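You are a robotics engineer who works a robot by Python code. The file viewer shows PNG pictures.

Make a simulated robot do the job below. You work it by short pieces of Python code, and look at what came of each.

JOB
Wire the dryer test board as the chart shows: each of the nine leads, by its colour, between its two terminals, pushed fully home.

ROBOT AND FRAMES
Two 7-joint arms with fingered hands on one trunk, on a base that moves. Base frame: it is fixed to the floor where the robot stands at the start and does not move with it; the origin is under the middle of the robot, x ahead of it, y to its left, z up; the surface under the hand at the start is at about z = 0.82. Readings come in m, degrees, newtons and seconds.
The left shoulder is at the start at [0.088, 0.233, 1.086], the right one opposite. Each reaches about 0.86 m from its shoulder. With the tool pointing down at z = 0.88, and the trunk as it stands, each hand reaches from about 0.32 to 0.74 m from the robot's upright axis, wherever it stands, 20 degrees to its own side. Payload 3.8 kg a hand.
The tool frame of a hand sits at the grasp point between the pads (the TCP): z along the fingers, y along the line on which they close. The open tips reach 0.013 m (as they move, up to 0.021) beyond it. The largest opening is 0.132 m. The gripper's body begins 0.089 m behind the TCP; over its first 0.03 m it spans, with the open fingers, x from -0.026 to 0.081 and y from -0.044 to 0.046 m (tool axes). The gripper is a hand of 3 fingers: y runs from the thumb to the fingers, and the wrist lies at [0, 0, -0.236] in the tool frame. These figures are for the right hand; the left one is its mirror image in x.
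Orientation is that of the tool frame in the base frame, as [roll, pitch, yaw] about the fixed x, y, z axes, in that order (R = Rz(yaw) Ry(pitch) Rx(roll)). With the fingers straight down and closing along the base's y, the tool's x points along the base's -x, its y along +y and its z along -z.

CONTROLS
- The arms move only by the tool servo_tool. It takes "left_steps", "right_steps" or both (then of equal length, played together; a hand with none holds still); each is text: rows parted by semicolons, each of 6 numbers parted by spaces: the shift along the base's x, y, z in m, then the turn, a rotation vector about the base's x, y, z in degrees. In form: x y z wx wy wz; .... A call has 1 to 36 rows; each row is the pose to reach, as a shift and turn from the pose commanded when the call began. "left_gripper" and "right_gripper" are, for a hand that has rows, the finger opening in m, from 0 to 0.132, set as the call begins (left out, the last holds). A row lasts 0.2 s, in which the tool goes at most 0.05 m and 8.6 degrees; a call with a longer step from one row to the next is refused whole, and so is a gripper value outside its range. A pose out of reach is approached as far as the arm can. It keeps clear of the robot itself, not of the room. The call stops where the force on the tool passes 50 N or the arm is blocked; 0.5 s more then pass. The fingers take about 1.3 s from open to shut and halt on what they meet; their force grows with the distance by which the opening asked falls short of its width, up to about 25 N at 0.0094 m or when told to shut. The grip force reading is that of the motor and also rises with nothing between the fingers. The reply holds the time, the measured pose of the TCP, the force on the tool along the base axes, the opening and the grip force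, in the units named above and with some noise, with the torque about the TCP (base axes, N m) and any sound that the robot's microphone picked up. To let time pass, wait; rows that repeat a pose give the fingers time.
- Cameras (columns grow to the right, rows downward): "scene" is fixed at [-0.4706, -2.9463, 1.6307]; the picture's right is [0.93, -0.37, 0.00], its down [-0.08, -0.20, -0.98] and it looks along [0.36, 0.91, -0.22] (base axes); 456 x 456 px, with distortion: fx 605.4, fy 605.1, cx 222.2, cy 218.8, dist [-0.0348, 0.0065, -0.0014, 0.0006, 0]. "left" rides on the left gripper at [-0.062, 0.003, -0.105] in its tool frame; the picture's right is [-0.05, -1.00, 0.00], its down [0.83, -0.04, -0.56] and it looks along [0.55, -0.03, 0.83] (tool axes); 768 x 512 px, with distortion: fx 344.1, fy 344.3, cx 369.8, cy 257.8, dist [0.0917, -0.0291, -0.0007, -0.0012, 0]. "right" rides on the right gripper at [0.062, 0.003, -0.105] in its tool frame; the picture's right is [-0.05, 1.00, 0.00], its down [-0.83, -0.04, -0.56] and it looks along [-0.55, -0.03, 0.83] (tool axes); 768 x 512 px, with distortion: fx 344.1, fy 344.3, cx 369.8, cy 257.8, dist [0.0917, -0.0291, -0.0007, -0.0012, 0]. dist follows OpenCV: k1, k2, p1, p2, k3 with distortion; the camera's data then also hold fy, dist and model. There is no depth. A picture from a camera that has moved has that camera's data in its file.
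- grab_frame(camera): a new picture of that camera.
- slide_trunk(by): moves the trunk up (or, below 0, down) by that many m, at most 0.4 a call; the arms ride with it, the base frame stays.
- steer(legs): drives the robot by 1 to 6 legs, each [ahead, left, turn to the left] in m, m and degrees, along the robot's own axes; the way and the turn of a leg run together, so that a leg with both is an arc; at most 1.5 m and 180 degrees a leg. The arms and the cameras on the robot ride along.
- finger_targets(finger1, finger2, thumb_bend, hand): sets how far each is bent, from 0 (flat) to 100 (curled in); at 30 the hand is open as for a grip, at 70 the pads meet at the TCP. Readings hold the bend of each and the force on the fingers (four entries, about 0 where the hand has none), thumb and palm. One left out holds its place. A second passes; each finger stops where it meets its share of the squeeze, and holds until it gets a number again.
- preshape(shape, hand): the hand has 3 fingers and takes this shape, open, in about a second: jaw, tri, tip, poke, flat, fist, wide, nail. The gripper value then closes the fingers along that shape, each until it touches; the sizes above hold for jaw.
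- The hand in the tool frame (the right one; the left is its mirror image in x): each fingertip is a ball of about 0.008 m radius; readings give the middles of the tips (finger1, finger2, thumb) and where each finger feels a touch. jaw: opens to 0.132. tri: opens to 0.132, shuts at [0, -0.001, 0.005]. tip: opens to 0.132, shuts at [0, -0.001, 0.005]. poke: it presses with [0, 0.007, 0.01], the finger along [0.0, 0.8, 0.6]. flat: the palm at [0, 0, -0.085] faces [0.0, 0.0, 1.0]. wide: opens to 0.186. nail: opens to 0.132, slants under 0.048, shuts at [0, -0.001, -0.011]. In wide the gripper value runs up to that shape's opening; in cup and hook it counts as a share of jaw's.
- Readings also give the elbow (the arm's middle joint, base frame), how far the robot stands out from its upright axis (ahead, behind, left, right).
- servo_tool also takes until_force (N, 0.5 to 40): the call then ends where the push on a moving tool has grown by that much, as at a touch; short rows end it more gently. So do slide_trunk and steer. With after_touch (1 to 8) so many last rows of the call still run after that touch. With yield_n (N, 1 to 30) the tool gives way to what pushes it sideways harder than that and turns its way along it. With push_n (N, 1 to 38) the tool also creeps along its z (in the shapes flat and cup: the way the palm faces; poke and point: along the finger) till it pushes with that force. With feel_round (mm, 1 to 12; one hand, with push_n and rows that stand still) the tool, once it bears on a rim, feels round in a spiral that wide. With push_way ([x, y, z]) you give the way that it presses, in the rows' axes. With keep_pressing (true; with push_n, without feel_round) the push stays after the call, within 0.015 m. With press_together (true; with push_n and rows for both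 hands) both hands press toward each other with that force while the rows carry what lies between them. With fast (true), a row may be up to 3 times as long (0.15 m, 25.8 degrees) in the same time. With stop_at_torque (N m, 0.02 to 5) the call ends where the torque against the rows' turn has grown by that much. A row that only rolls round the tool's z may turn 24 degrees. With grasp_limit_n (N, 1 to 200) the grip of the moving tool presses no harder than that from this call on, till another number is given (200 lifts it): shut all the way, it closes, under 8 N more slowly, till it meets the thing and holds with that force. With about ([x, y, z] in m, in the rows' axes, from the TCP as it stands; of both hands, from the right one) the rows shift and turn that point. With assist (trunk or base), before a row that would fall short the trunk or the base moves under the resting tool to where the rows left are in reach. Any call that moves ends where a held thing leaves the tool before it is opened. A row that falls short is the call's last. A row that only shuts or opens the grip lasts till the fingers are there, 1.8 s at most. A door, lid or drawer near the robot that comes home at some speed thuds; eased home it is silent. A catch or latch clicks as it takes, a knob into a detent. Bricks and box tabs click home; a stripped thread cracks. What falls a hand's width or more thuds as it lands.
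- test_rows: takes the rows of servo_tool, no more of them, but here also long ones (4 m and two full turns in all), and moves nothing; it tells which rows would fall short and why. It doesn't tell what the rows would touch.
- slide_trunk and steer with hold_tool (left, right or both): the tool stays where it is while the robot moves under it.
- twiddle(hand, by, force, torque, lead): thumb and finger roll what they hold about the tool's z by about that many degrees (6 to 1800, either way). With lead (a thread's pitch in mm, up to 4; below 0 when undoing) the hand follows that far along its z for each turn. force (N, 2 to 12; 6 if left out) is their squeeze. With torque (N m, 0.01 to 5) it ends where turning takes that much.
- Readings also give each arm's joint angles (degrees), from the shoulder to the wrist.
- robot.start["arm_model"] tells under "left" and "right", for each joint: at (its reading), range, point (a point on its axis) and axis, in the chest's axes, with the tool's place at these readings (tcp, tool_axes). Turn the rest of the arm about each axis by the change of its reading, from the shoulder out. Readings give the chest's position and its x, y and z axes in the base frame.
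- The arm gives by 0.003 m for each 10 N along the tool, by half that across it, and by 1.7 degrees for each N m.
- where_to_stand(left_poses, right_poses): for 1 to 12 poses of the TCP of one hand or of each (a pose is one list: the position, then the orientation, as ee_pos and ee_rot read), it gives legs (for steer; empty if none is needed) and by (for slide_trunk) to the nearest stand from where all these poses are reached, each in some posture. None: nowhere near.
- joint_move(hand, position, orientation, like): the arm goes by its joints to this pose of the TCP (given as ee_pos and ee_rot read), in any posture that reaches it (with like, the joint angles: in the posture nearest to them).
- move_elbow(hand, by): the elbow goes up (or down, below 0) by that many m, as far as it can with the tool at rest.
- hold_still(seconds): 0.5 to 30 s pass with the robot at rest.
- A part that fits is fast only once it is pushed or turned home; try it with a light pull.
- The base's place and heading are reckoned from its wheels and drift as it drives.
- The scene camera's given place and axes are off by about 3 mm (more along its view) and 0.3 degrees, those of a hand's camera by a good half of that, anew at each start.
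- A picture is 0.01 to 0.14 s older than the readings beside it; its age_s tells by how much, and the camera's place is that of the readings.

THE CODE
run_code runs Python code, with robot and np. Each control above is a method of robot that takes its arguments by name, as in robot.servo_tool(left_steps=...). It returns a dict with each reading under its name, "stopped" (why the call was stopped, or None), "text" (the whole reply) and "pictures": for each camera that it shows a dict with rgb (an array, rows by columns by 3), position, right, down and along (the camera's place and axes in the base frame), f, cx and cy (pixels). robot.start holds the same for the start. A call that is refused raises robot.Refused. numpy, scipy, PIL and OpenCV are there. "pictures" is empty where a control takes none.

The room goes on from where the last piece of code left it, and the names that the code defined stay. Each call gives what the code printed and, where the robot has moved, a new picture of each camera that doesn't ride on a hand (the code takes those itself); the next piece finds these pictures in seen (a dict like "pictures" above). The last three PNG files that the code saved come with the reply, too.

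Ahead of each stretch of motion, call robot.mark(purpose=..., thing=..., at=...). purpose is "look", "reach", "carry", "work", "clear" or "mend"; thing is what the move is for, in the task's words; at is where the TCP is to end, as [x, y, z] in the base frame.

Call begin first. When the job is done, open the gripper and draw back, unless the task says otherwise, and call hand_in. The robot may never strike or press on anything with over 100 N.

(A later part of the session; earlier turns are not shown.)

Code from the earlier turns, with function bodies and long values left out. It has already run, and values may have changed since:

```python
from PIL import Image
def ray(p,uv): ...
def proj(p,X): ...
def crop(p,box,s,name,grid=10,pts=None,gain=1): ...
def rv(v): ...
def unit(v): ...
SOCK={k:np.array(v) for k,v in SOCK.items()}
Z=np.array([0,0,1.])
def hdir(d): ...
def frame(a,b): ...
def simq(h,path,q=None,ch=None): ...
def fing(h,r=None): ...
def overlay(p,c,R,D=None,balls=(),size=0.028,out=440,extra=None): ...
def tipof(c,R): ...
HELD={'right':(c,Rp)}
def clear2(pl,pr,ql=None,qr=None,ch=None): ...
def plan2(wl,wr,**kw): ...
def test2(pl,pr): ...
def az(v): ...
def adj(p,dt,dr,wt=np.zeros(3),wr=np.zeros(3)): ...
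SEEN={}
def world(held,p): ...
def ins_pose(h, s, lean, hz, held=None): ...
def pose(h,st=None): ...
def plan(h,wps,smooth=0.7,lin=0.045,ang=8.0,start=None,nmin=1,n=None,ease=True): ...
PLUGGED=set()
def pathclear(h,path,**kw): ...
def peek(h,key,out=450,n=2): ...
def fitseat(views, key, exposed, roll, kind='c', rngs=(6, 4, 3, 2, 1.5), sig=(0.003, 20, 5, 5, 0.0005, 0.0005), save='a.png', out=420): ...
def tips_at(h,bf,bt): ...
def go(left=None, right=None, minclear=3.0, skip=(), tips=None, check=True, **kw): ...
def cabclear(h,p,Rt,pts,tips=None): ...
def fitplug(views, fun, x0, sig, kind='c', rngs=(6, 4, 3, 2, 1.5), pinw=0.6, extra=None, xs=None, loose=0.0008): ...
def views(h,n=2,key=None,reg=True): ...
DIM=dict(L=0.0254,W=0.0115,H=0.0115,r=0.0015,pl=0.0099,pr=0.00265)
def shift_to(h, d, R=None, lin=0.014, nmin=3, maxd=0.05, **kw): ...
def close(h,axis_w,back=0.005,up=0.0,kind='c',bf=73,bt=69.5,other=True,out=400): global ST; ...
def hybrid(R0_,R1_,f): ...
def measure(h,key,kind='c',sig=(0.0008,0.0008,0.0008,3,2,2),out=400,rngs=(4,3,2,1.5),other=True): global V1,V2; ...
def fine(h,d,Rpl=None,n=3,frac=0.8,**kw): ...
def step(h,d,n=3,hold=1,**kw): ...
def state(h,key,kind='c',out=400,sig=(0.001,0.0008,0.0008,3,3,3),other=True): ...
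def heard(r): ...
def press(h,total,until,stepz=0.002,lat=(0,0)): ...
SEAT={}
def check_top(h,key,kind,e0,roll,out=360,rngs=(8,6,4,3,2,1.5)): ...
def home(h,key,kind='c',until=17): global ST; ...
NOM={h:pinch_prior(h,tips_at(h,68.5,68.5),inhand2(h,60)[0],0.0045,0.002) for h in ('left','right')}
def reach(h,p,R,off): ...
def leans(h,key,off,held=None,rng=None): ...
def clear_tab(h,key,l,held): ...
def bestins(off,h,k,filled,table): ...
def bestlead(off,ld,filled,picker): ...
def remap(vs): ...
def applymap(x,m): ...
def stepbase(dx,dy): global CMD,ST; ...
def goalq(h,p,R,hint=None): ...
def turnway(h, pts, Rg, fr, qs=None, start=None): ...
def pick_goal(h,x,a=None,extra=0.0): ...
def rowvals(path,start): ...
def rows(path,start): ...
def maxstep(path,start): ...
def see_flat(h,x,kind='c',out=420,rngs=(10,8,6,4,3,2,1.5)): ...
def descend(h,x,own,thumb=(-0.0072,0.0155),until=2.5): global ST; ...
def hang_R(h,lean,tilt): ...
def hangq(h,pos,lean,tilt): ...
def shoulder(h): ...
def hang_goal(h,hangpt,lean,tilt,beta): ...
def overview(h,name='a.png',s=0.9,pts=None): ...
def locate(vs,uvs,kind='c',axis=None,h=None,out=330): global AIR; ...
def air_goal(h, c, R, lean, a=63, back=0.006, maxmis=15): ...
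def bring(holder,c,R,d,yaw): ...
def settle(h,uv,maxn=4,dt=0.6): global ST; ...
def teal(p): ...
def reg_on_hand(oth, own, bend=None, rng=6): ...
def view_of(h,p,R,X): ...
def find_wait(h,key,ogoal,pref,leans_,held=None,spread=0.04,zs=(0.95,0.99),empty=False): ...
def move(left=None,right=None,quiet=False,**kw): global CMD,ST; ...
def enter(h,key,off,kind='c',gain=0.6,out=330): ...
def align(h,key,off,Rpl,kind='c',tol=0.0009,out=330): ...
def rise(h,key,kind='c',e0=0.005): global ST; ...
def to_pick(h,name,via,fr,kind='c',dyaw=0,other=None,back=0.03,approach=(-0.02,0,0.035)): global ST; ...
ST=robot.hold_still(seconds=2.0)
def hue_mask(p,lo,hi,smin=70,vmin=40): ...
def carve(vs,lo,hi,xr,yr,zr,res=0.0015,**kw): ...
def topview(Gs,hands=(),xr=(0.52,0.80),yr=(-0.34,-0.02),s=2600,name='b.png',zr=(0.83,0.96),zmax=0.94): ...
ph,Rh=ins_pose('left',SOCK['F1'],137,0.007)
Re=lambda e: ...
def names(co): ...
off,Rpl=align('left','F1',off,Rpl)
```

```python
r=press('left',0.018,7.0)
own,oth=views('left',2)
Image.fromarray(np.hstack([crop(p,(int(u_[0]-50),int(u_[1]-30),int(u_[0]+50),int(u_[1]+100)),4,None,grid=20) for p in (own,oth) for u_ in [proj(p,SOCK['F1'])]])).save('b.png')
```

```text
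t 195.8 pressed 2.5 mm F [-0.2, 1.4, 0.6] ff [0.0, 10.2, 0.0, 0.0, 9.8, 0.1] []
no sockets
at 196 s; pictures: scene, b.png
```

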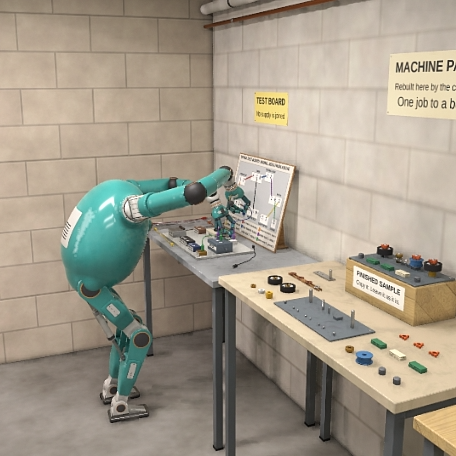

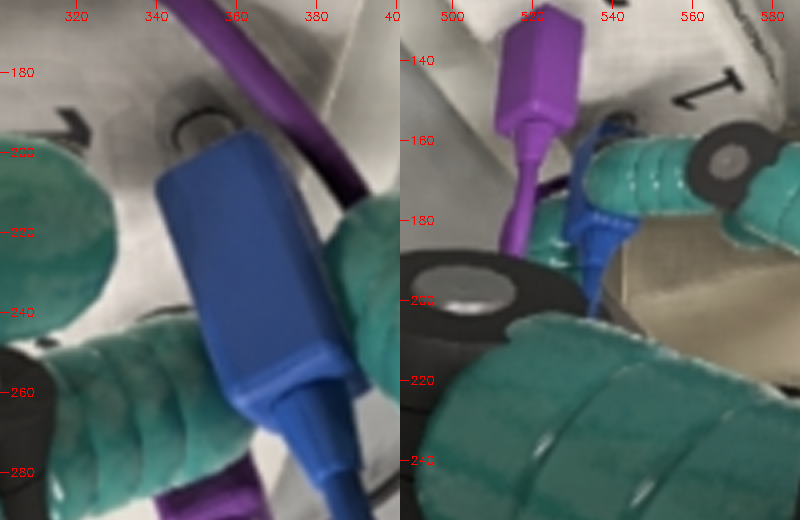

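```python
print(r['stopped'])
cw,Rw_=world(HELD['left'],own)
e,c,R=fitseat([own,oth],'F1',0.005,az(Rw_[:,2]),'c',(6,5,4,3,2,1.5),out=360,sig=(0.002,8,2.5,2.5,0.0008,0.0008))
```

```text
stopped in row 5 (left hand): the force on the tool changed by as much as was asked; the commanded pose now lies on the row's line, as far along as the tool got
F1 pin showing 7.5 mm axis [-0.055  0.041 -0.998] roll 128 xy [-0.   0.7] rms 0.63
at 196 s; pictures: a.png
```

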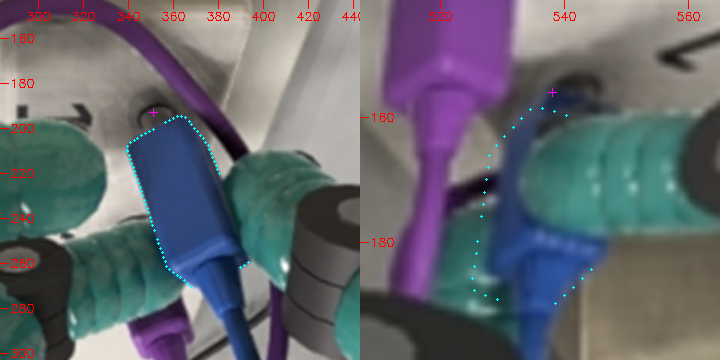

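```python
print(own.get('obs',{}).keys(),oth.get('obs',{}).keys())
e,c,R=fitseat([own],'F1',0.005,az(Rw_[:,2]),'c',(6,5,4,3,2,1.5),out=500,sig=(0.003,8,4,4,0.0005,0.0005))
fing('left');print(pose('left')[0],ST['left_ee_pos'],own['tool'][0], tipof(*world(HELD['left'],own))-SOCK['F1'])
```

```text
dict_keys(['TB']) dict_keys([])
F1 pin showing 7.3 mm axis [-0.062  0.053 -0.997] roll 129 xy [0.  0.5] rms 0.42
left tips mm [[-11.2, 17.8, -10.7], [12.1, 5.7, 3.8], [0.6, -14.3, 5.0]] bend [69.0, 71.0, 68.0] ff [0.0, 10.2, 0.0, 0.0, 9.8, 0.1] gap 0.0233 F [-0.2, 1.4, 0.6]
[ 0.6714 -0.1773  0.8788] [0.6719, -0.1776, 0.8782] [ 0.672  -0.1773  0.8795] [-0.0012 -0.0004 -0.0038]
at 196 s; pictures: a.png
```

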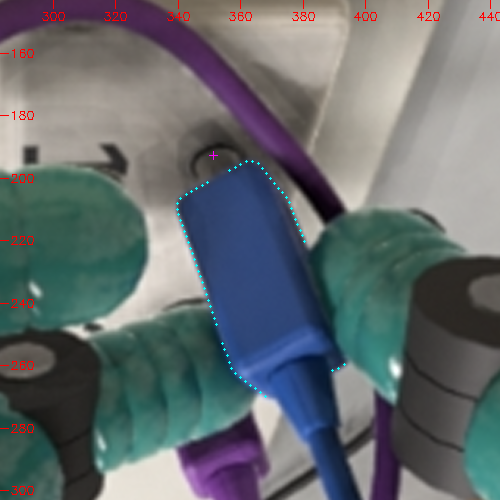

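```python
r=press('left',0.012,9.0,lat=(-0.001,0.0008))
own,oth=views('left',2)
e,c,R=fitseat([own],'F1',0.005,az(R[:,2]),'c',(6,5,4,3,2,1.5),out=500,sig=(0.003,8,4,4,0.0005,0.0005))
fing('left');print(r['stopped'],pose('left')[0],ST['left_ee_pos'],own['tool'][0], tipof(*world(HELD['left'],own))-SOCK['F1'])
```

```text
t 197.4 pressed 0.1 mm F [1.1, -0.3, 2.2] ff [0.0, 14.3, 0.0, 0.1, 15.4, 0.1] []
no sockets
F1 pin showing 6.0 mm axis [-0.003  0.077 -0.997] roll 129 xy [0.1 0.3] rms 0.56
left tips mm [[-11.2, 17.8, -10.7], [11.8, 8.0, 3.6], [-0.5, -11.5, 4.4]] bend [69.0, 71.0, 69.0] ff [0.0, 14.3, 0.0, 0.1, 15.4, 0.1] gap 0.0214 F [1.1, -0.3, 2.2]
stopped in row 6 (left hand): the force on the tool changed by as much as was asked; the commanded pose now lies on the row's line, as far along as the tool got [ 0.6704 -0.1765  0.8768] [0.6719, -0.1775, 0.8781] [ 0.6723 -0.1776  0.8783] [-0.0008 -0.0009 -0.0049]
at 197 s; pictures: scene, a.png
```

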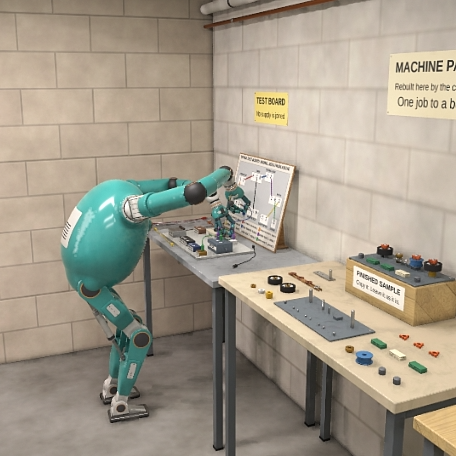

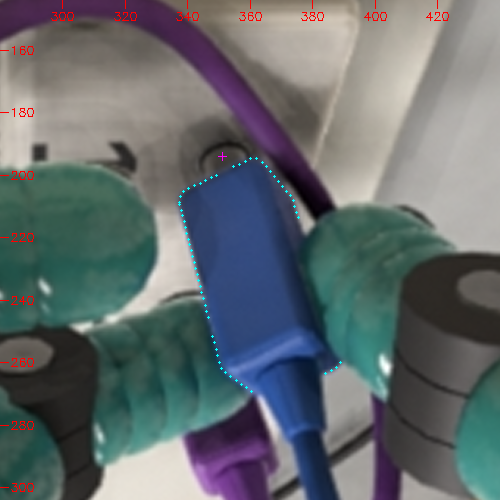

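```python
cw=c;HELD['left']=(own['tool'][1].T@(c-own['tool'][0]),own['tool'][1].T@R)
e,c,R,o=rise('left','F1','c',e0=0.0055)
```

```text
rise by [ 0.8  1.  19.2]
STOPPED stopped in row 3 (left hand): the held thing left the tool; the commanded pose is now the measured one
no sockets
no sockets
F1 pin showing 6.7 mm axis [-0.     0.058 -0.998] roll 130 xy [-0.4  0.8] rms 0.59
tips over the shoulder by [ 0.5 -0.7  0.8]
at 199 s; pictures: scene, a.png
```

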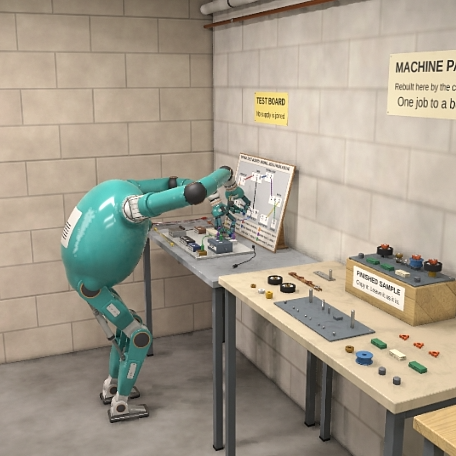

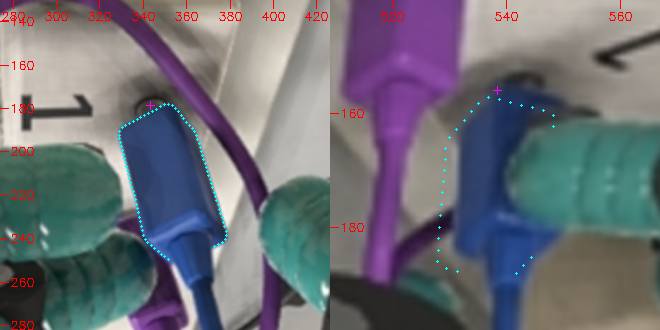

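```python
def rise_more(h,key,kind='c'):
    e,c,R,o=SEAT[h];d=np.r_[-0.7*o[:2],0.0103-o[2]];assert np.linalg.norm(d)<0.025
    p0,Rq=pose(h);go(**{h:plan(h,[(p0+d,Rq)],lin=0.012,nmin=2)},minclear=-3,check=False,quiet=True)
    return check_top(h,key,kind,e,az(R[:,2]),out=330)
e,c,R,o=rise_more('left','F1')
```

```text
no sockets
no sockets
F1 pin showing 6.1 mm axis [-0.005  0.046 -0.999] roll 129 xy [-1.6  0. ] rms 0.55
tips over the shoulder by [-0.3  0.2 10.2]
at 200 s; pictures: scene, a.png
```

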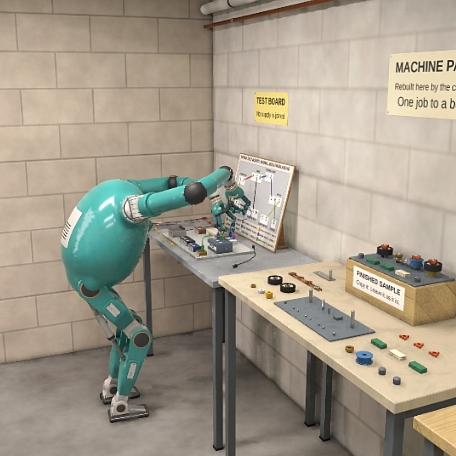

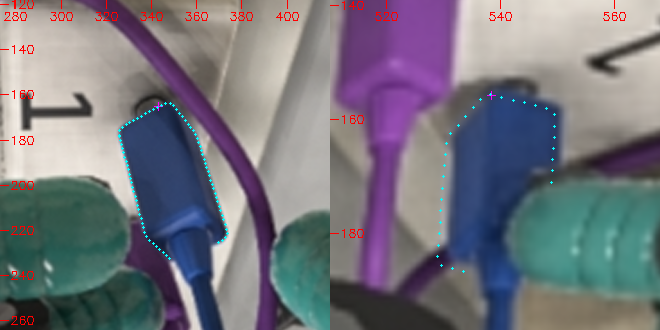

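```python
own,oth=views('left',2)
tp,TR=own['tool'];print([(tp+TR@t).round(4) for t in own['tips']],[(tp+TR@t).round(4) for t in tips_at('left',71.3,71.3)])
G=carve([own,oth],135,160,(0.66,0.72),(-0.23,-0.14),(0.85,0.95),res=0.001)
topview([G],[],xr=(0.62,0.74),yr=(-0.25,-0.11),s=5000)
Image.fromarray(np.hstack([crop(own,(270,100,470,330),2.5,None,grid=20),crop(oth,(490,130,590,245),5,None,grid=20)])).save('a.png')
```

```text
no sockets
no sockets
[array([ 0.6501, -0.1648,  0.898 ]), array([ 0.6607, -0.1907,  0.8947]), array([ 0.6904, -0.1732,  0.9001])] [array([ 0.6501, -0.1648,  0.898 ]), array([ 0.6681, -0.1895,  0.8959]), array([ 0.6789, -0.1758,  0.8958])]
at 200 s; pictures: b.png, a.png
```

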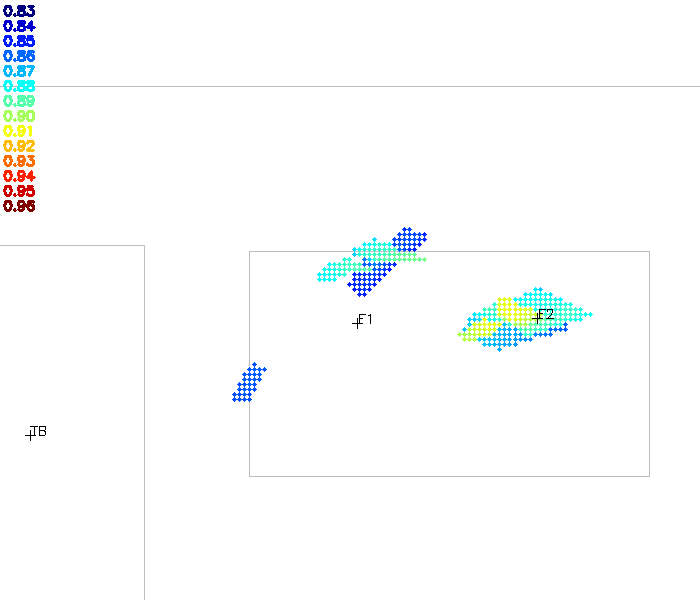

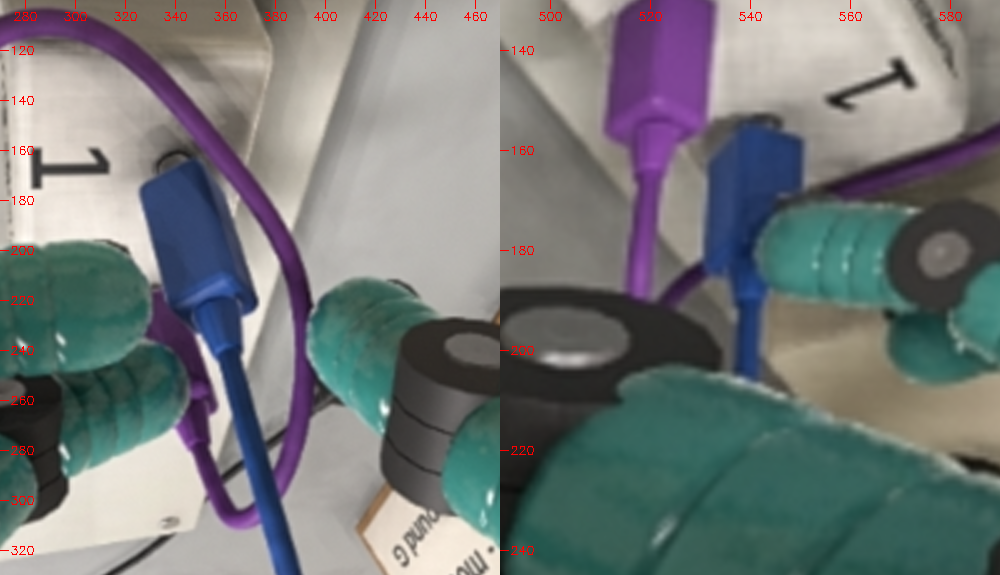

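```python
r=home('left','F1')
```

```text
t 203.0 pressed 4.7 mm F [-0.9, -0.5, 1.7] ff [0.0, 3.5, 0.0, 0.1, 1.4, 0.0] []
left tips mm [[-11.2, 17.8, -10.7], [11.8, 5.9, 3.8], [0.1, -10.1, 3.4]] bend [69.0, 71.0, 68.0] ff [0.0, 3.5, 0.0, 0.1, 1.4, 0.0] gap 0.0186 F [-0.9, -0.5, 1.7]
no sockets
no sockets
F1 pin showing 5.2 mm axis [-0.051  0.002 -0.999] roll 127 xy [-1.   0.8] rms 0.54
at 204 s; pictures: scene, a.png
```

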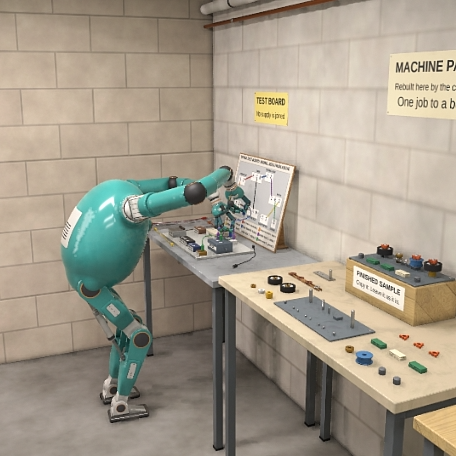

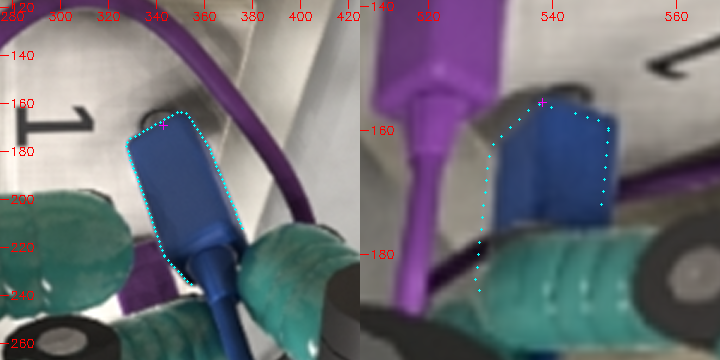

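```python
print(r['text'][:2500]);tp,TR=SEEN['left'];e,c,R,_=SEAT['left'];top=c-R[:,0]*DIM['L']/2
print([(R.T@(tp+TR@t-top)*1e3).round(1) for t in np.array(r['left_fingertips'])[1:]])
```

```text
t: 203.0
left_ee_pos: [0.6712, -0.1783, 0.8934]
left_ee_rot: [-162.6, -22.9, -86.0]
left_force: [-0.9, -0.5, 1.7]
left_ft_torque: [-0.04, -0.03, -0.05]
left_finger_gap: 0.0186
left_gripper_force: 2.4
left_shape: fingers
left_bend: [69.0, 71.0, 68.0]
left_finger forces: [0.0, 3.5, 0.0, 0.1, 1.4, 0.0]
left_fingertips: [[-0.0112, 0.0178, -0.0107], [0.0118, 0.0059, 0.0038], [0.0001, -0.0101, 0.0034]]
left_touch: [-, [0.0064, 0.0011, 0.01], [0.0042, -0.0038, 0.0052]]
left_joint angles: [109.2, 43.9, -69.4, 94.5, -103.5, 68.1, 84.2]
left_elbow: [0.4879, 0.1829, 1.0868]
right_ee_pos: [0.6593, -0.3675, 1.0324]
right_ee_rot: [-164.9, 31.5, -123.2]
right_force: [0.4, -0.3, -0.2]
right_ft_torque: [-0.02, -0.02, 0.0]
right_finger_gap: 0.0167
right_gripper_force: 10.3
right_shape: fingers
right_bend: [70.0, 70.0, 67.0]
right_finger forces: [0.0, 10.5, 0.0, 0.0, 10.5, 0.1]
right_fingertips: [[0.0116, 0.016, -0.01], [-0.012, 0.0089, 0.0044], [-0.0005, -0.0108, 0.0013]]
right_touch: [-, [-0.0081, 0.0054, 0.0031], [-0.003, -0.0055, 0.0024]]
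right_joint angles: [122.8, 91.2, -77.4, 111.5, 97.8, -63.5, -91.3]
right_elbow: [0.329, -0.6381, 1.1877]
left joints allow a turn about the tool's z of: [250.0, -90.0]
trunk travel left (down, up): [-0.379, 0.102]
robot x, y, heading: [0.0884, -0.137, 0.0]
stands out: [0.626, 0.28, 0.378, 0.574]
chest position: [0.1285, -0.1363, 1.079]
chest axes: [[0.8963, 0.0013, -0.4434], [-0.0015, 1.0, 0.0], [0.4434, 0.0007, 0.8963]]
stops so far: 1, the hardest at 52 N
stopped in row 6 (left hand): the force on the tool changed by as much as was asked; the commanded pose now lies on the row's line, as far along as the tool got
[array([-7. , 11.8, -3.6]), array([-8. , -7.8, -1. ])]
at 204 s; pictures: none, as the robot has not moved
```

```python
ST=robot.finger_targets(finger2=71.5,thumb_bend=73,hand='left');fing('left')
r=press('left',0.021,25,0.003,(-0.001,0));fing('left');print(r['stopped'])
own,oth=views('left');e,c,R=fitseat([own],'F1',0.001,az(R[:,2]),'c',(8,6,4,3,2,1.5),out=450,sig=(0.003,8,3,3,0.0008,0.0008))
```

```text
left tips mm [[-11.2, 17.8, -10.7], [12.5, 7.5, 5.7], [0.4, 1.0, 0.3]] bend [69.0, 70.0, 73.0] ff [0.0, 4.5, 0.0, 0.0, 3.9, 0.1] gap 0.0087 F [3.4, -0.7, 2.1]
STOPPED stopped in row 2 (left hand): the held thing left the tool; the commanded pose is now the measured one
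t 205.8 pressed 1.9 mm F [3.3, -0.4, 4.8] ff [0.0, 2.7, 0.0, 0.0, 2.9, 0.0] []
left tips mm [[-11.2, 17.8, -10.7], [11.5, 9.4, 3.9], [0.8, -1.5, 1.0]] bend [69.0, 70.0, 74.0] ff [0.0, 2.7, 0.0, 0.0, 2.9, 0.0] gap 0.0112 F [3.3, -0.4, 4.8]
stopped in row 2 (left hand): the held thing left the tool; the commanded pose is now the measured one
no sockets
no sockets
F1 pin showing 4.1 mm axis [ 0.159  0.018 -0.987] roll 133 xy [2.  0.8] rms 0.59
at 206 s; pictures: scene, a.png
```

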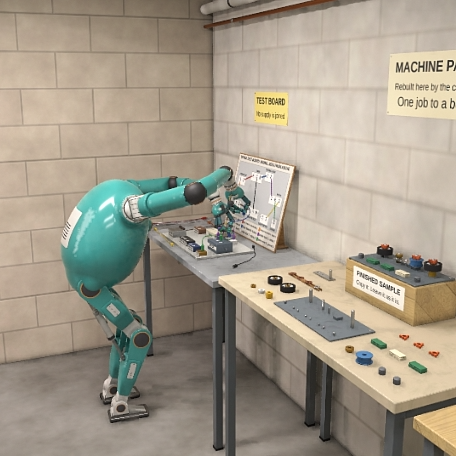

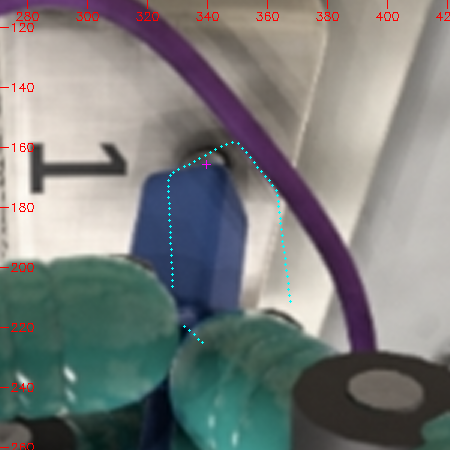

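```python
own,oth=views('left',4)
Image.fromarray(np.hstack([crop(own,(270,120,430,320),3.2,None,grid=20),crop(oth,(500,130,580,230),6.4,None,grid=20)])).save('b.png')
tp,TR=own['tool'];print([(tp+TR@t-SOCK['F1']).round(4) for t in own['tips']]);print(proj(own,np.array([tp+TR@t for t in own['tips']])),proj(oth,np.array([tp+TR@t for t in own['tips']])))
```

```text
no sockets
no sockets
[array([-0.0225,  0.0144,  0.0402]), array([-0.0083, -0.01  ,  0.0383]), array([0.0003, 0.0029, 0.0397])]
[[303.0612 219.8082]
 [335.1657 256.7957]
 [365.4273 237.484 ]] [[573.331  195.0073]
 [543.2811 182.5638]
 [538.0048 195.0979]]
at 206 s; pictures: b.png
```

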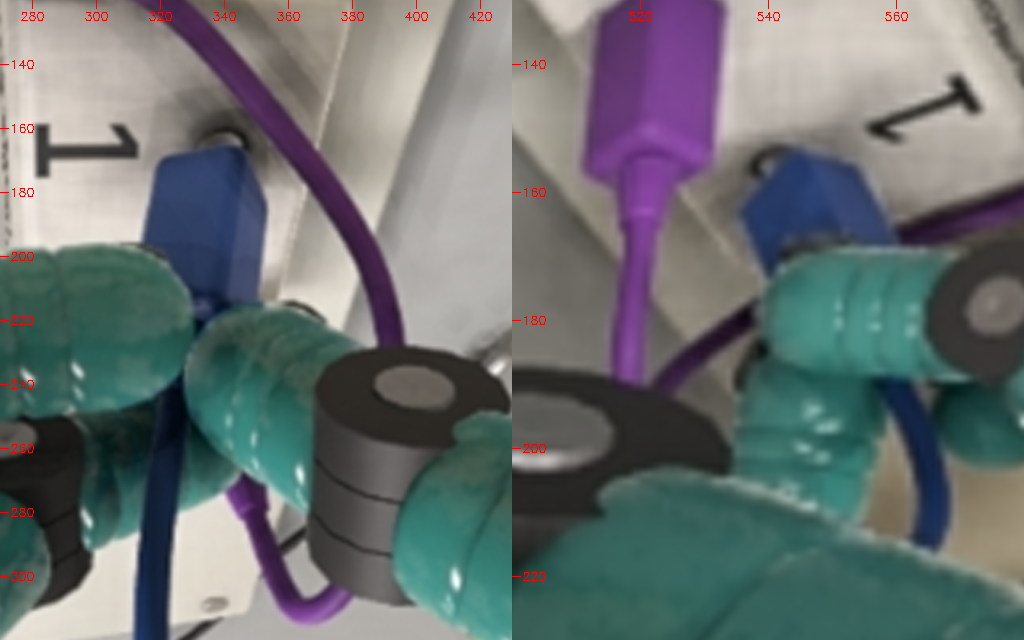

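```python
def pin_cam(p,X,uv):
    d2=ray(p,uv);m=X-(p['position']+d2*((X-p['position'])@d2));q=adj(p,np.zeros(3),np.zeros(3),m);q['balls']=p['balls'];print('cam shift',(m*1e3).round(1));return q
o1=pin_cam(own,SOCK['F1'],(340.3,165.5));o2=pin_cam(oth,SOCK['F1'],(542,156.3))
def fitlean(vs,key,e0,roll,ax,kind='c',rngs=(6,4,3,2,1.5),out=420):
    ax=unit(ax);R0_=frame(-Z,hdir(roll+90));k=np.cross(-Z,ax);R0_=rv(unit(k)*np.degrees(np.arcsin(np.linalg.norm(k))))@R0_;s=SOCK[key]
    def F(x):
        R=R0_@rv([x[1],0,0])@rv([0,x[2],x[3]]);e=e0+x[0]
        return s+[x[4],x[5],0]-R[:,0]*(e+DIM['L']/2),R,dict(DIM,pl=DIM['pr'])
    x,rms,sd=fitplug([(p,p['balls']) for p in vs],F,np.zeros(6),(0.003,15,8,8,0.001,0.001),kind,rngs,pinw=0)
    c,R,D=F(x);print(key,'pin showing %.1f mm'%((e0+x[0])*1e3),'axis',R[:,0].round(3),'roll %.0f'%az(R[:,2]),'xy',(x[4:]*1e3).round(1),'rms %.2f'%rms)
    Image.fromarray(np.hstack([overlay(p,c,R,D,p['balls'],size=0.03,out=out,extra=proj(p,s)) for p in vs])).save('a.png');return e0+x[0],c,R
e,c,R=fitlean([o1,o2],'F1',0.006,130,[0.33,-0.08,-0.94])
top=c-R[:,0]*DIM['L']/2;print(top-SOCK['F1'])
```

```text
cam shift [-0.3 -0.1  0. ]
cam shift [ 2.5 -1.5 -0.6]
F1 pin showing 5.7 mm axis [ 0.312  0.037 -0.949] roll 120 xy [-0.7 -0.6] rms 0.52
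[-0.0104 -0.0018  0.0296]
at 206 s; pictures: a.png
```

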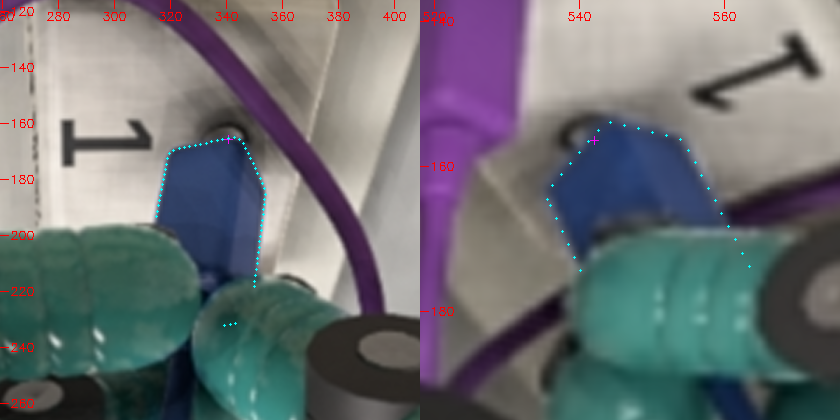

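```python
robot.mark(purpose='mend',thing='blue plug in fuse 1',at=[float(v) for v in pose('left')[0]])
ST=robot.finger_targets(finger2=66.5,thumb_bend=65.6,hand='left');fing('left')
own,oth=views('left',3)
Image.fromarray(np.hstack([crop(own,(270,120,430,320),3.2,None,grid=20),crop(oth,(500,130,580,230),6.4,None,grid=20)])).save('b.png')
```

```text
left tips mm [[-11.2, 17.8, -10.7], [11.9, 14.7, 5.8], [-0.1, -15.8, 4.3]] bend [69.0, 66.0, 65.0] ff [0.1, 0.0, 0.0, 0.0, 0.0, 0.0] gap 0.0247 F [0.7, 0.4, -0.5]
no sockets
no sockets
at 207 s; pictures: scene, b.png
```

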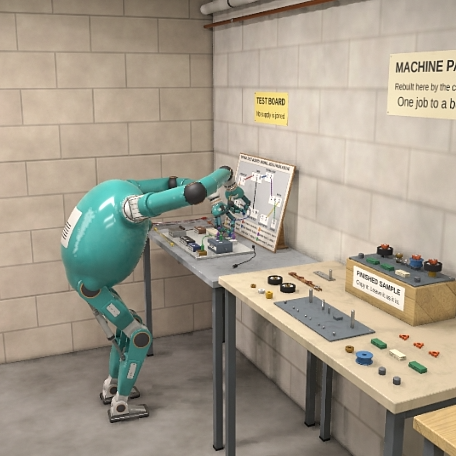

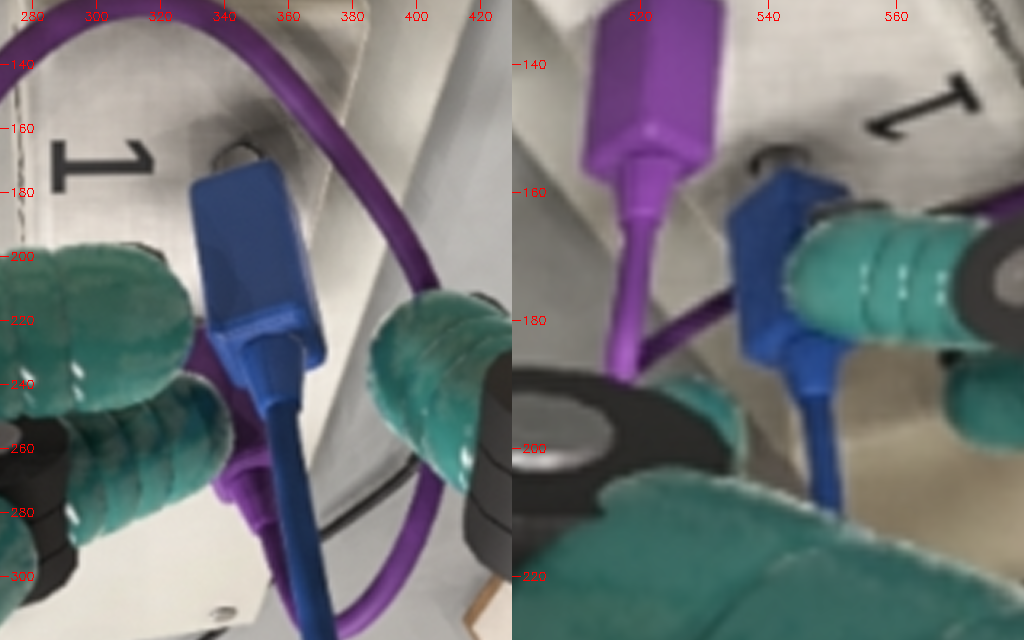

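```python
o1=pin_cam(own,SOCK['F1'],(344.5,170.5));o2=pin_cam(oth,SOCK['F1'],(542,156.3))
e,c,R=fitlean([o1,o2],'F1',0.007,125,[0.1,-0.05,-1])
top=c-R[:,0]*DIM['L']/2;print(top-SOCK['F1'])
tp,TR=own['tool'];tp=tp+o1['position']-own['position'];print([(tp+TR@t-SOCK['F1']).round(4) for t in own['tips']],[(tp+TR@t-SOCK['F1']).round(4) for t in tips_at('left',71.3,71.3)])
```

```text
cam shift [-0.2 -0.1  0. ]
cam shift [ 2.5 -1.6 -0.7]
F1 pin showing 6.9 mm axis [ 0.1    0.005 -0.995] roll 120 xy [-0.2  0.3] rms 0.52
[-0.0034  0.0002  0.0321]
[array([-0.0244,  0.0156,  0.039 ]), array([-0.0146, -0.0108,  0.034 ]), array([0.0129, 0.0063, 0.039 ])] [array([-0.0244,  0.0156,  0.039 ]), array([-0.0064, -0.0091,  0.0369]), array([0.0044, 0.0046, 0.0367])]
at 207 s; pictures: a.png
```

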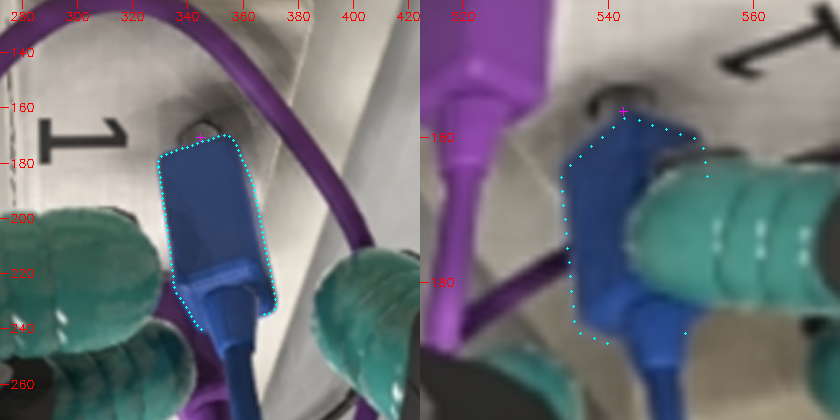

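```python
def oth_fixed(oth,m):
    q=adj(oth,np.zeros(3),np.zeros(3),np.array(m));q['balls']=oth['balls'];return q
def look_top(h,key,e,R,m,kind='c'):
    own,oth=views(h,3);o2=oth_fixed(oth,m)
    e,c,R=fitlean([own,o2],key,e,az(R[:,2]),R[:,0],kind,out=380)
    top=c-R[:,0]*DIM['L']/2;tp,TR=own['tool'];tc=tips_at(h,71.3,71.3);o=tp+TR@((tc[1]+tc[2])/2)-top
    print('top',((top-SOCK[key])*1e3).round(1),'tips over shoulder',(o*1e3).round(1),'real tips',[((tp+TR@t-top)*1e3).round(1) for t in own['tips'][1:]]);SEAT[h]=(e,c,R,o);return e,c,R,o
p0,Rq=pose('left');d=np.array([-0.0024,0.0024,0.0052])
go(left=plan('left',[(p0+d,Rq)],lin=0.012,nmin=2),minclear=-3,check=False)
e,c,R,o=look_top('left','F1',e,R,[0.0025,-0.0016,-0.0007])
```

```text
t 208.1 left [ 0.6689 -0.1754  0.8973] err [ 0.  -1.1  0.6] 0.4 deg F [-0.2, -0.2, 0.4] ff 0.0 0.0 q [ 110   44  -69   95 -103   69   84]
no sockets
no sockets
F1 pin showing 6.9 mm axis [ 0.096  0.004 -0.995] roll 120 xy [-0.4 -0.6] rms 0.48
top [-3.5 -0.7 32.1] tips over shoulder [ 0.3 -0.5  9.7] real tips [array([-13.3,  -9.1,   6.9]), array([15.3,  8.4, 12.9])]
at 208 s; pictures: scene, a.png
```

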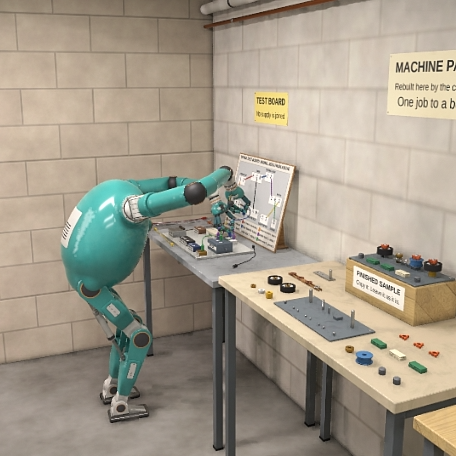

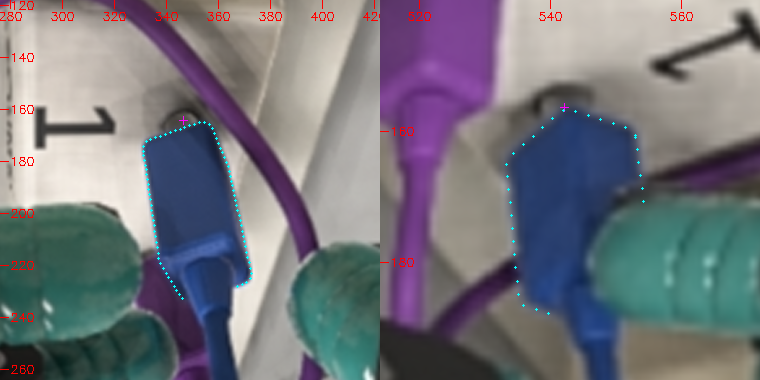

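```python
ST=robot.finger_targets(finger2=71.3,thumb_bend=71.3,hand='left');fing('left')
p0,Rq=pose('left')
r=move(left=[(p0+[0.0005,0,-0.002],Rq),(p0+[0.002,0.0003,-0.0035],Rq),(p0+[0.003,0.0005,-0.004],Rq),(p0+[0.003,0.0005,-0.004],Rq)]);fing('left')
e,c,R,o=look_top('left','F1',e,R,[0.0025,-0.0016,-0.0007])
```

```text
left tips mm [[-11.2, 17.8, -10.7], [12.1, 2.4, 2.0], [-0.2, -5.5, 2.1]] bend [69.0, 73.0, 71.0] ff [0.0, 0.0, 0.0, 0.0, 0.0, 0.1] gap 0.0146 F [-0.2, -0.1, -0.4]
t 211.0 left [ 0.6725 -0.1761  0.8955] err [ 0.6 -2.3  2.8] 0.7 deg F [-0.6, -0.6, 6.1] ff 6.3 0.1 q [ 109   44  -69   94 -103   68   84]
left tips mm [[-11.2, 17.8, -10.7], [11.8, 5.8, 3.3], [0.0, -5.8, 3.5]] bend [69.0, 71.0, 71.0] ff [0.1, 6.3, 0.0, 0.0, 0.1, 0.1] gap 0.0154 F [-0.6, -0.6, 6.1]
no sockets
no sockets
F1 pin showing 6.1 mm axis [ 0.116  0.008 -0.993] roll 146 xy [-1.   0.7] rms 0.64
top [-4.6  0.5 31.3] tips over shoulder [ 3.4 -0.5 10. ] real tips [array([-2.7, -6.5, 11.8]), array([ 7.6,  6.4, 10.2])]
at 211 s; pictures: scene, a.png
```

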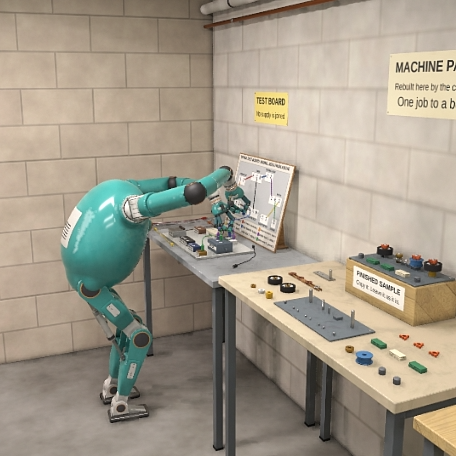

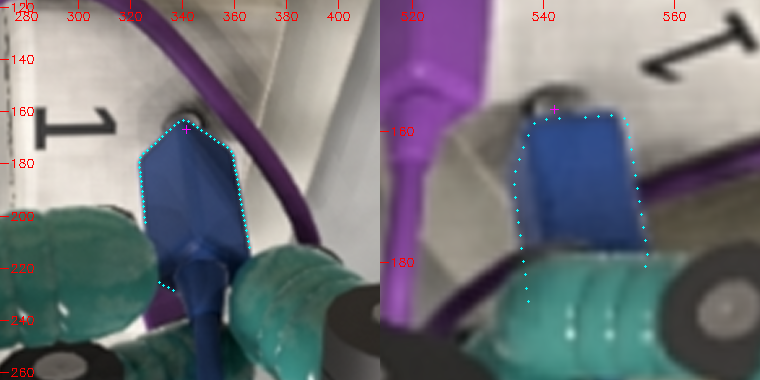

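```python
tp,TR=SEEN['left'];top=c-R[:,0]*DIM['L']/2
print(r['left_touch'],[None if t is None else ((tp+TR@np.array(t)-top)*1e3).round(1) for t in r['left_touch']])
p0,Rq=pose('left')
r=move(left=[(p0+[0.0015,0,0],Rq),(p0+[0.003,0,0],Rq),(p0+[0.004,0,0],Rq),(p0+[0.004,0,0],Rq)]);fing('left')
e,c,R,o=look_top('left','F1',e,R,[0.0025,-0.0016,-0.0007])
tp,TR=SEEN['left'];top=c-R[:,0]*DIM['L']/2
print(r['left_touch'],[None if t is None else ((tp+TR@np.array(t)-top)*1e3).round(1) for t in r['left_touch']])
```

```text
[None, [0.0067, 0.006, 0.0122], None] [None, array([-0.3, -4.9,  1.9]), None]
t 212.3 left [ 0.6767 -0.1749  0.8954] err [ 0.8 -1.1  2.7] 0.5 deg F [-0.9, -0.7, 2.5] ff 2.7 0.1 q [ 109   44  -69   94 -103   68   83]
left tips mm [[-11.2, 17.8, -10.7], [13.1, 7.5, 3.1], [0.2, -7.2, 2.9]] bend [69.0, 71.0, 70.0] ff [0.1, 2.7, 0.1, 0.1, 0.1, 0.0] gap 0.0166 F [-0.9, -0.7, 2.5]
no sockets
no sockets
F1 pin showing 4.9 mm axis [-0.023 -0.061 -0.998] roll 146 xy [-0.8  0.4] rms 0.65
top [-0.1  2.2 30.2] tips over shoulder [ 3.  -0.9  9.7] real tips [array([-4.6, -8.4, 11.7]), array([ 8.3,  6.2, 10.9])]
[None, [0.0071, 0.0071, 0.0106], None] [None, array([-2.3, -5.4,  2.8]), None]
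at 212 s; pictures: scene, a.png
```

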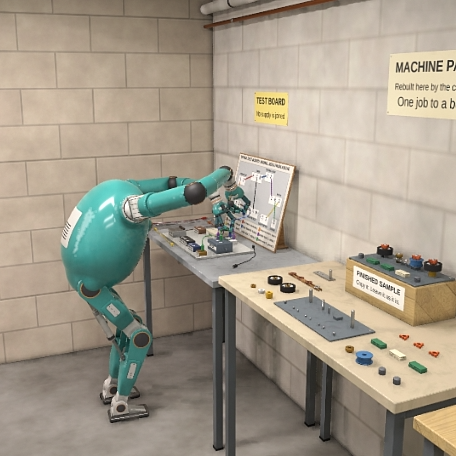

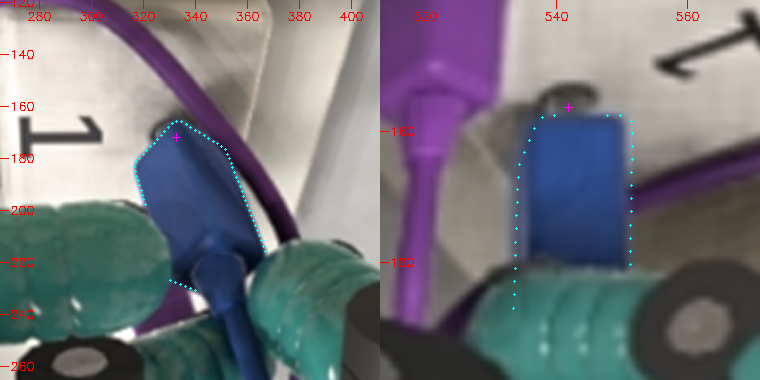

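```python
robot.mark(purpose='work',thing='blue plug into fuse 1',at=[float(v) for v in pose('left')[0]-0.008*Z])
r=press('left',0.024,22,0.003,(-0.0008,-0.0012));fing('left');print(r['stopped'],r['left_touch'])
own,oth=views('left',3);o2=oth_fixed(oth,[0.0025,-0.0016,-0.0007])
e,c,R=fitlean([own,o2],'F1',0.0 if heard(r) else 0.005,az(R[:,2]),-Z,'c',out=380)
```

```text
t 214.6 pressed 11.2 mm F [3.6, -2.6, 20.7] ff [0.0, 25.5, 0.1, 0.1, 8.4, 0.1] ['heard: snap']
left tips mm [[-11.2, 17.8, -10.7], [12.0, -1.8, -0.9], [-0.3, -9.9, 3.0]] bend [69.0, 75.0, 68.0] ff [0.0, 25.5, 0.1, 0.1, 8.4, 0.1] gap 0.0189 F [3.6, -2.6, 20.7]
None [None, [0.0068, 0.0035, 0.0021], [-0.0009, -0.004, 0.0042]]
no sockets
no sockets
code6:6: RuntimeWarning: invalid value encountered in divide
  def unit(v): v=np.array(v,float); return v/np.linalg.norm(v)
Traceback (most recent call last):
  File "code157", line 4, in <module>
    e,c,R=fitlean([own,o2],'F1',0.0 if heard(r) else 0.005,az(R[:,2]),-Z,'c',out=380)
          ~~~~~~~^^^^^^^^^^^^^^^^^^^^^^^^^^^^^^^^^^^^^^^^^^^^^^^^^^^^^^^^^^^^^^^^^^^^
  File "code151", line 9, in fitlean
    x,rms,sd=fitplug([(p,p['balls']) for p in vs],F,np.zeros(6),(0.003,15,8,8,0.001,0.001),kind,rngs,pinw=0)
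             ~~~~~~~^^^^^^^^^^^^^^^^^^^^^^^^^^^^^^^^^^^^^^^^^^^^^^^^^^^^^^^^^^^^^^^^^^^^^^^^^^^^^^^^^^^^^^^^
  File "code65", line 13, in fitplug
    for k,(i0,i1,f,n,uv) in enumerate(silh(p,c+sh(x,vi),R,D,balls)):
                                      ~~~~^^^^^^^^^^^^^^^^^^^^^^^^
  File "code12", line 31, in silh
    out=[];P=parts(D);UV=[proj(p,c+q@R.T) for q in P];HS=[ConvexHull(u) for u in UV]
                                                          ~~~~~~~~~~^^^
ValueError: Points cannot contain NaN
at 215 s; pictures: scene
```

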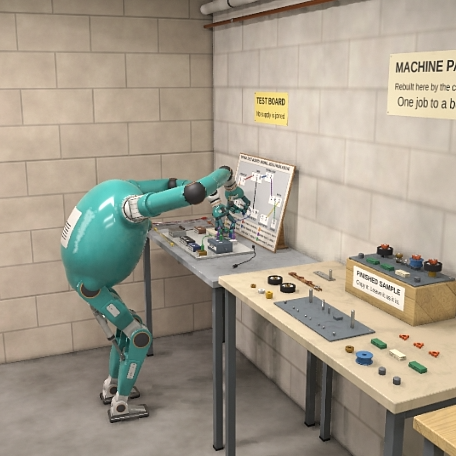

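```python
PLUGGED.add('F1')
robot.mark(purpose='clear',thing='blue plug in fuse 1',at=[float(v) for v in pose('left')[0]+0.016*Z])
p0,Rq=pose('left');r=move(left=[(p0+0.009*Z,Rq),(p0+0.0155*Z,Rq)])
ST=robot.finger_targets(finger2=63,thumb_bend=63,hand='left');fing('left')
own,oth=views('left',3);o2=oth_fixed(oth,[0.0025,-0.0016,-0.0007])
e,c,R=fitseat([own,o2],'F1',0.0,az(R[:,2]),'c',(6,5,4,3,2,1.5),out=380,sig=(0.002,15,2.5,2.5,0.0012,0.0012))
Image.fromarray(np.hstack([crop(p,(0,0,768,512),0.9,None,grid=100,pts=proj(p,SOCK['TB'])) for p in (own,oth)])).save('b.png')
```

```text
t 215.5 left [ 0.6749 -0.1754  0.8885] err [-0.2 -0.4  4.3] 0.7 deg F [0.2, -1.0, 4.3] ff 3.7 0.7 q [ 108   44  -69   94 -104   68   83]
left tips mm [[-11.2, 17.8, -10.7], [12.1, 6.1, 3.7], [0.2, -20.0, 4.5]] bend [69.0, 71.0, 63.0] ff [0.0, 9.5, 0.0, 0.0, 0.1, 0.1] gap 0.0274 F [4.4, -1.7, 7.5]
no sockets
no sockets
F1 pin showing -0.2 mm axis [ 0.036  0.013 -0.999] roll 149 xy [-1.3 -1.4] rms 0.71
at 217 s; pictures: scene, a.png, b.png
```

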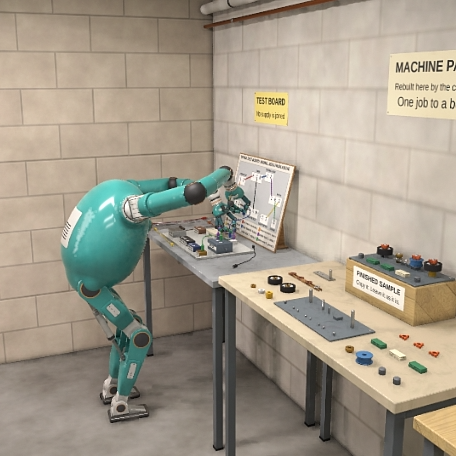

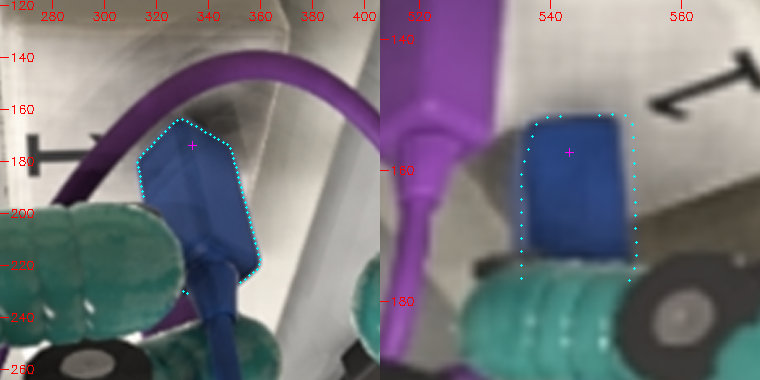

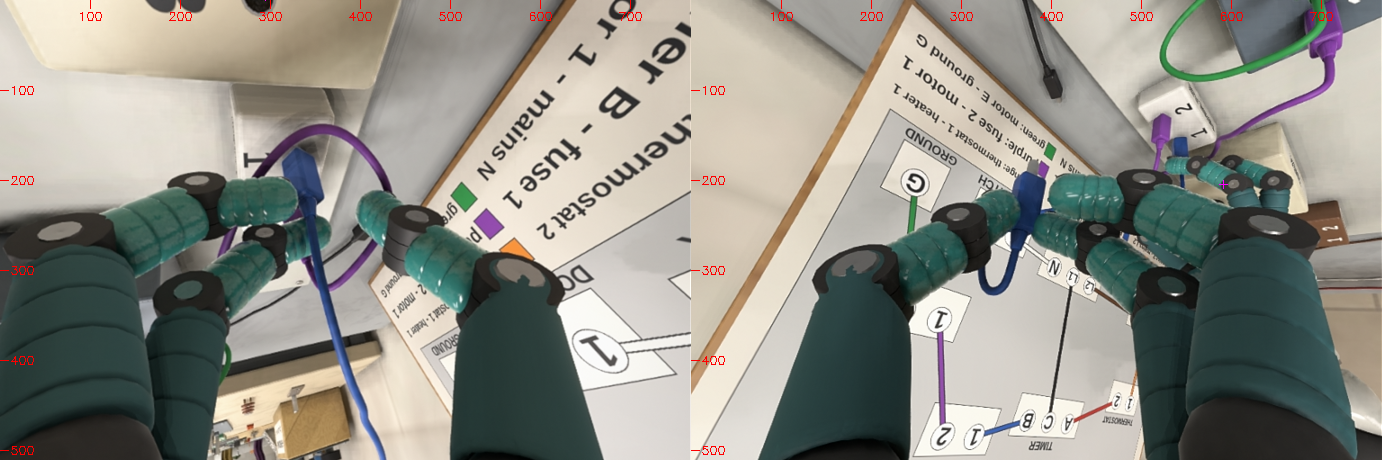

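```python
p0,Rq=pose('left');r=move(left=[(p0+0.008*Z,Rq),(p0+0.012*Z,Rq)])
ST=robot.finger_targets(finger2=61,thumb_bend=61,hand='left');fing('left')
ph,Rh=ins_pose('right',SOCK['TB'],-160,0.007)
pw,Rw=find_wait('left','TB',(ph,Rh),(0.62,0.0),[120,135,105],held=NOM['left'],zs=(0.96,1.0))
p0,Rq=pose('left');p1,_=pose('right');u=hdir(137)
WL=turnway('left',[p0+0.03*u+0.03*Z,p0+0.07*u+0.09*Z,pw],Rw,[0,0.2,1])
WR=turnway('right',[p1+[-0.015,0.02,0.005],[0.625,-0.26,1.03],[0.63,-0.14,0.99],ph+0.035*Z,ph],Rh,[0.1,0.6,1,1,1])
pl,pr=plan2(WL,WR,smooth=0.6,lin=0.036)
pl=plan('left',WL,smooth=0.6,lin=0.036,n=len(pr)-3);pl=pl+[pl[-1]]*3
print(len(pl),clear2(pl,pr),simq('left',pl),simq('right',pr),pathclear('left',pl),pathclear('right',pr),test2(pl,pr))
```

```text
t 217.7 left [ 0.6757 -0.1756  0.8973] err [ 0.6 -0.6  1.1] 0.3 deg F [0.6, -0.1, 0.1] ff 0.0 0.1 q [ 109   44  -69   94 -103   69   83]
left tips mm [[-11.2, 17.8, -10.7], [12.1, 23.4, 5.6], [0.0, -23.6, 3.4]] bend [69.0, 61.0, 61.0] ff [0.0, 0.0, 0.0, 0.0, 0.0, 0.0] gap 0.031 F [-0.1, 0.9, -1.0]
wait [0.62 0.   1.  ] 120 sees True [347. 169.] margin 35 clear 0.087 apart 0.18
Traceback (most recent call last):
  File "code159", line 10, in <module>
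    print(len(pl),clear2(pl,pr),simq('left',pl),simq('right',pr),pathclear('left',pl),pathclear('right',pr),test2(pl,pr))
                                                                                                            ~~~~~^^^^^^^
  File "code24", line 32, in test2
    return robot.test_rows(left_steps=rows(pl[:36],pose('left')),right_steps=rows(pr[:36],pose('right')))['text'].split('\n')[0]
           ~~~~~~~~~~~~~~~^^^^^^^^^^^^^^^^^^^^^^^^^^^^^^^^^^^^^^^^^^^^^^^^^^^^^^^^^^^^^^^^^^^^^^^^^^^^^^^
Refused: give rows for one hand, or as many for the one as for the other
at 219 s; pictures: scene
```

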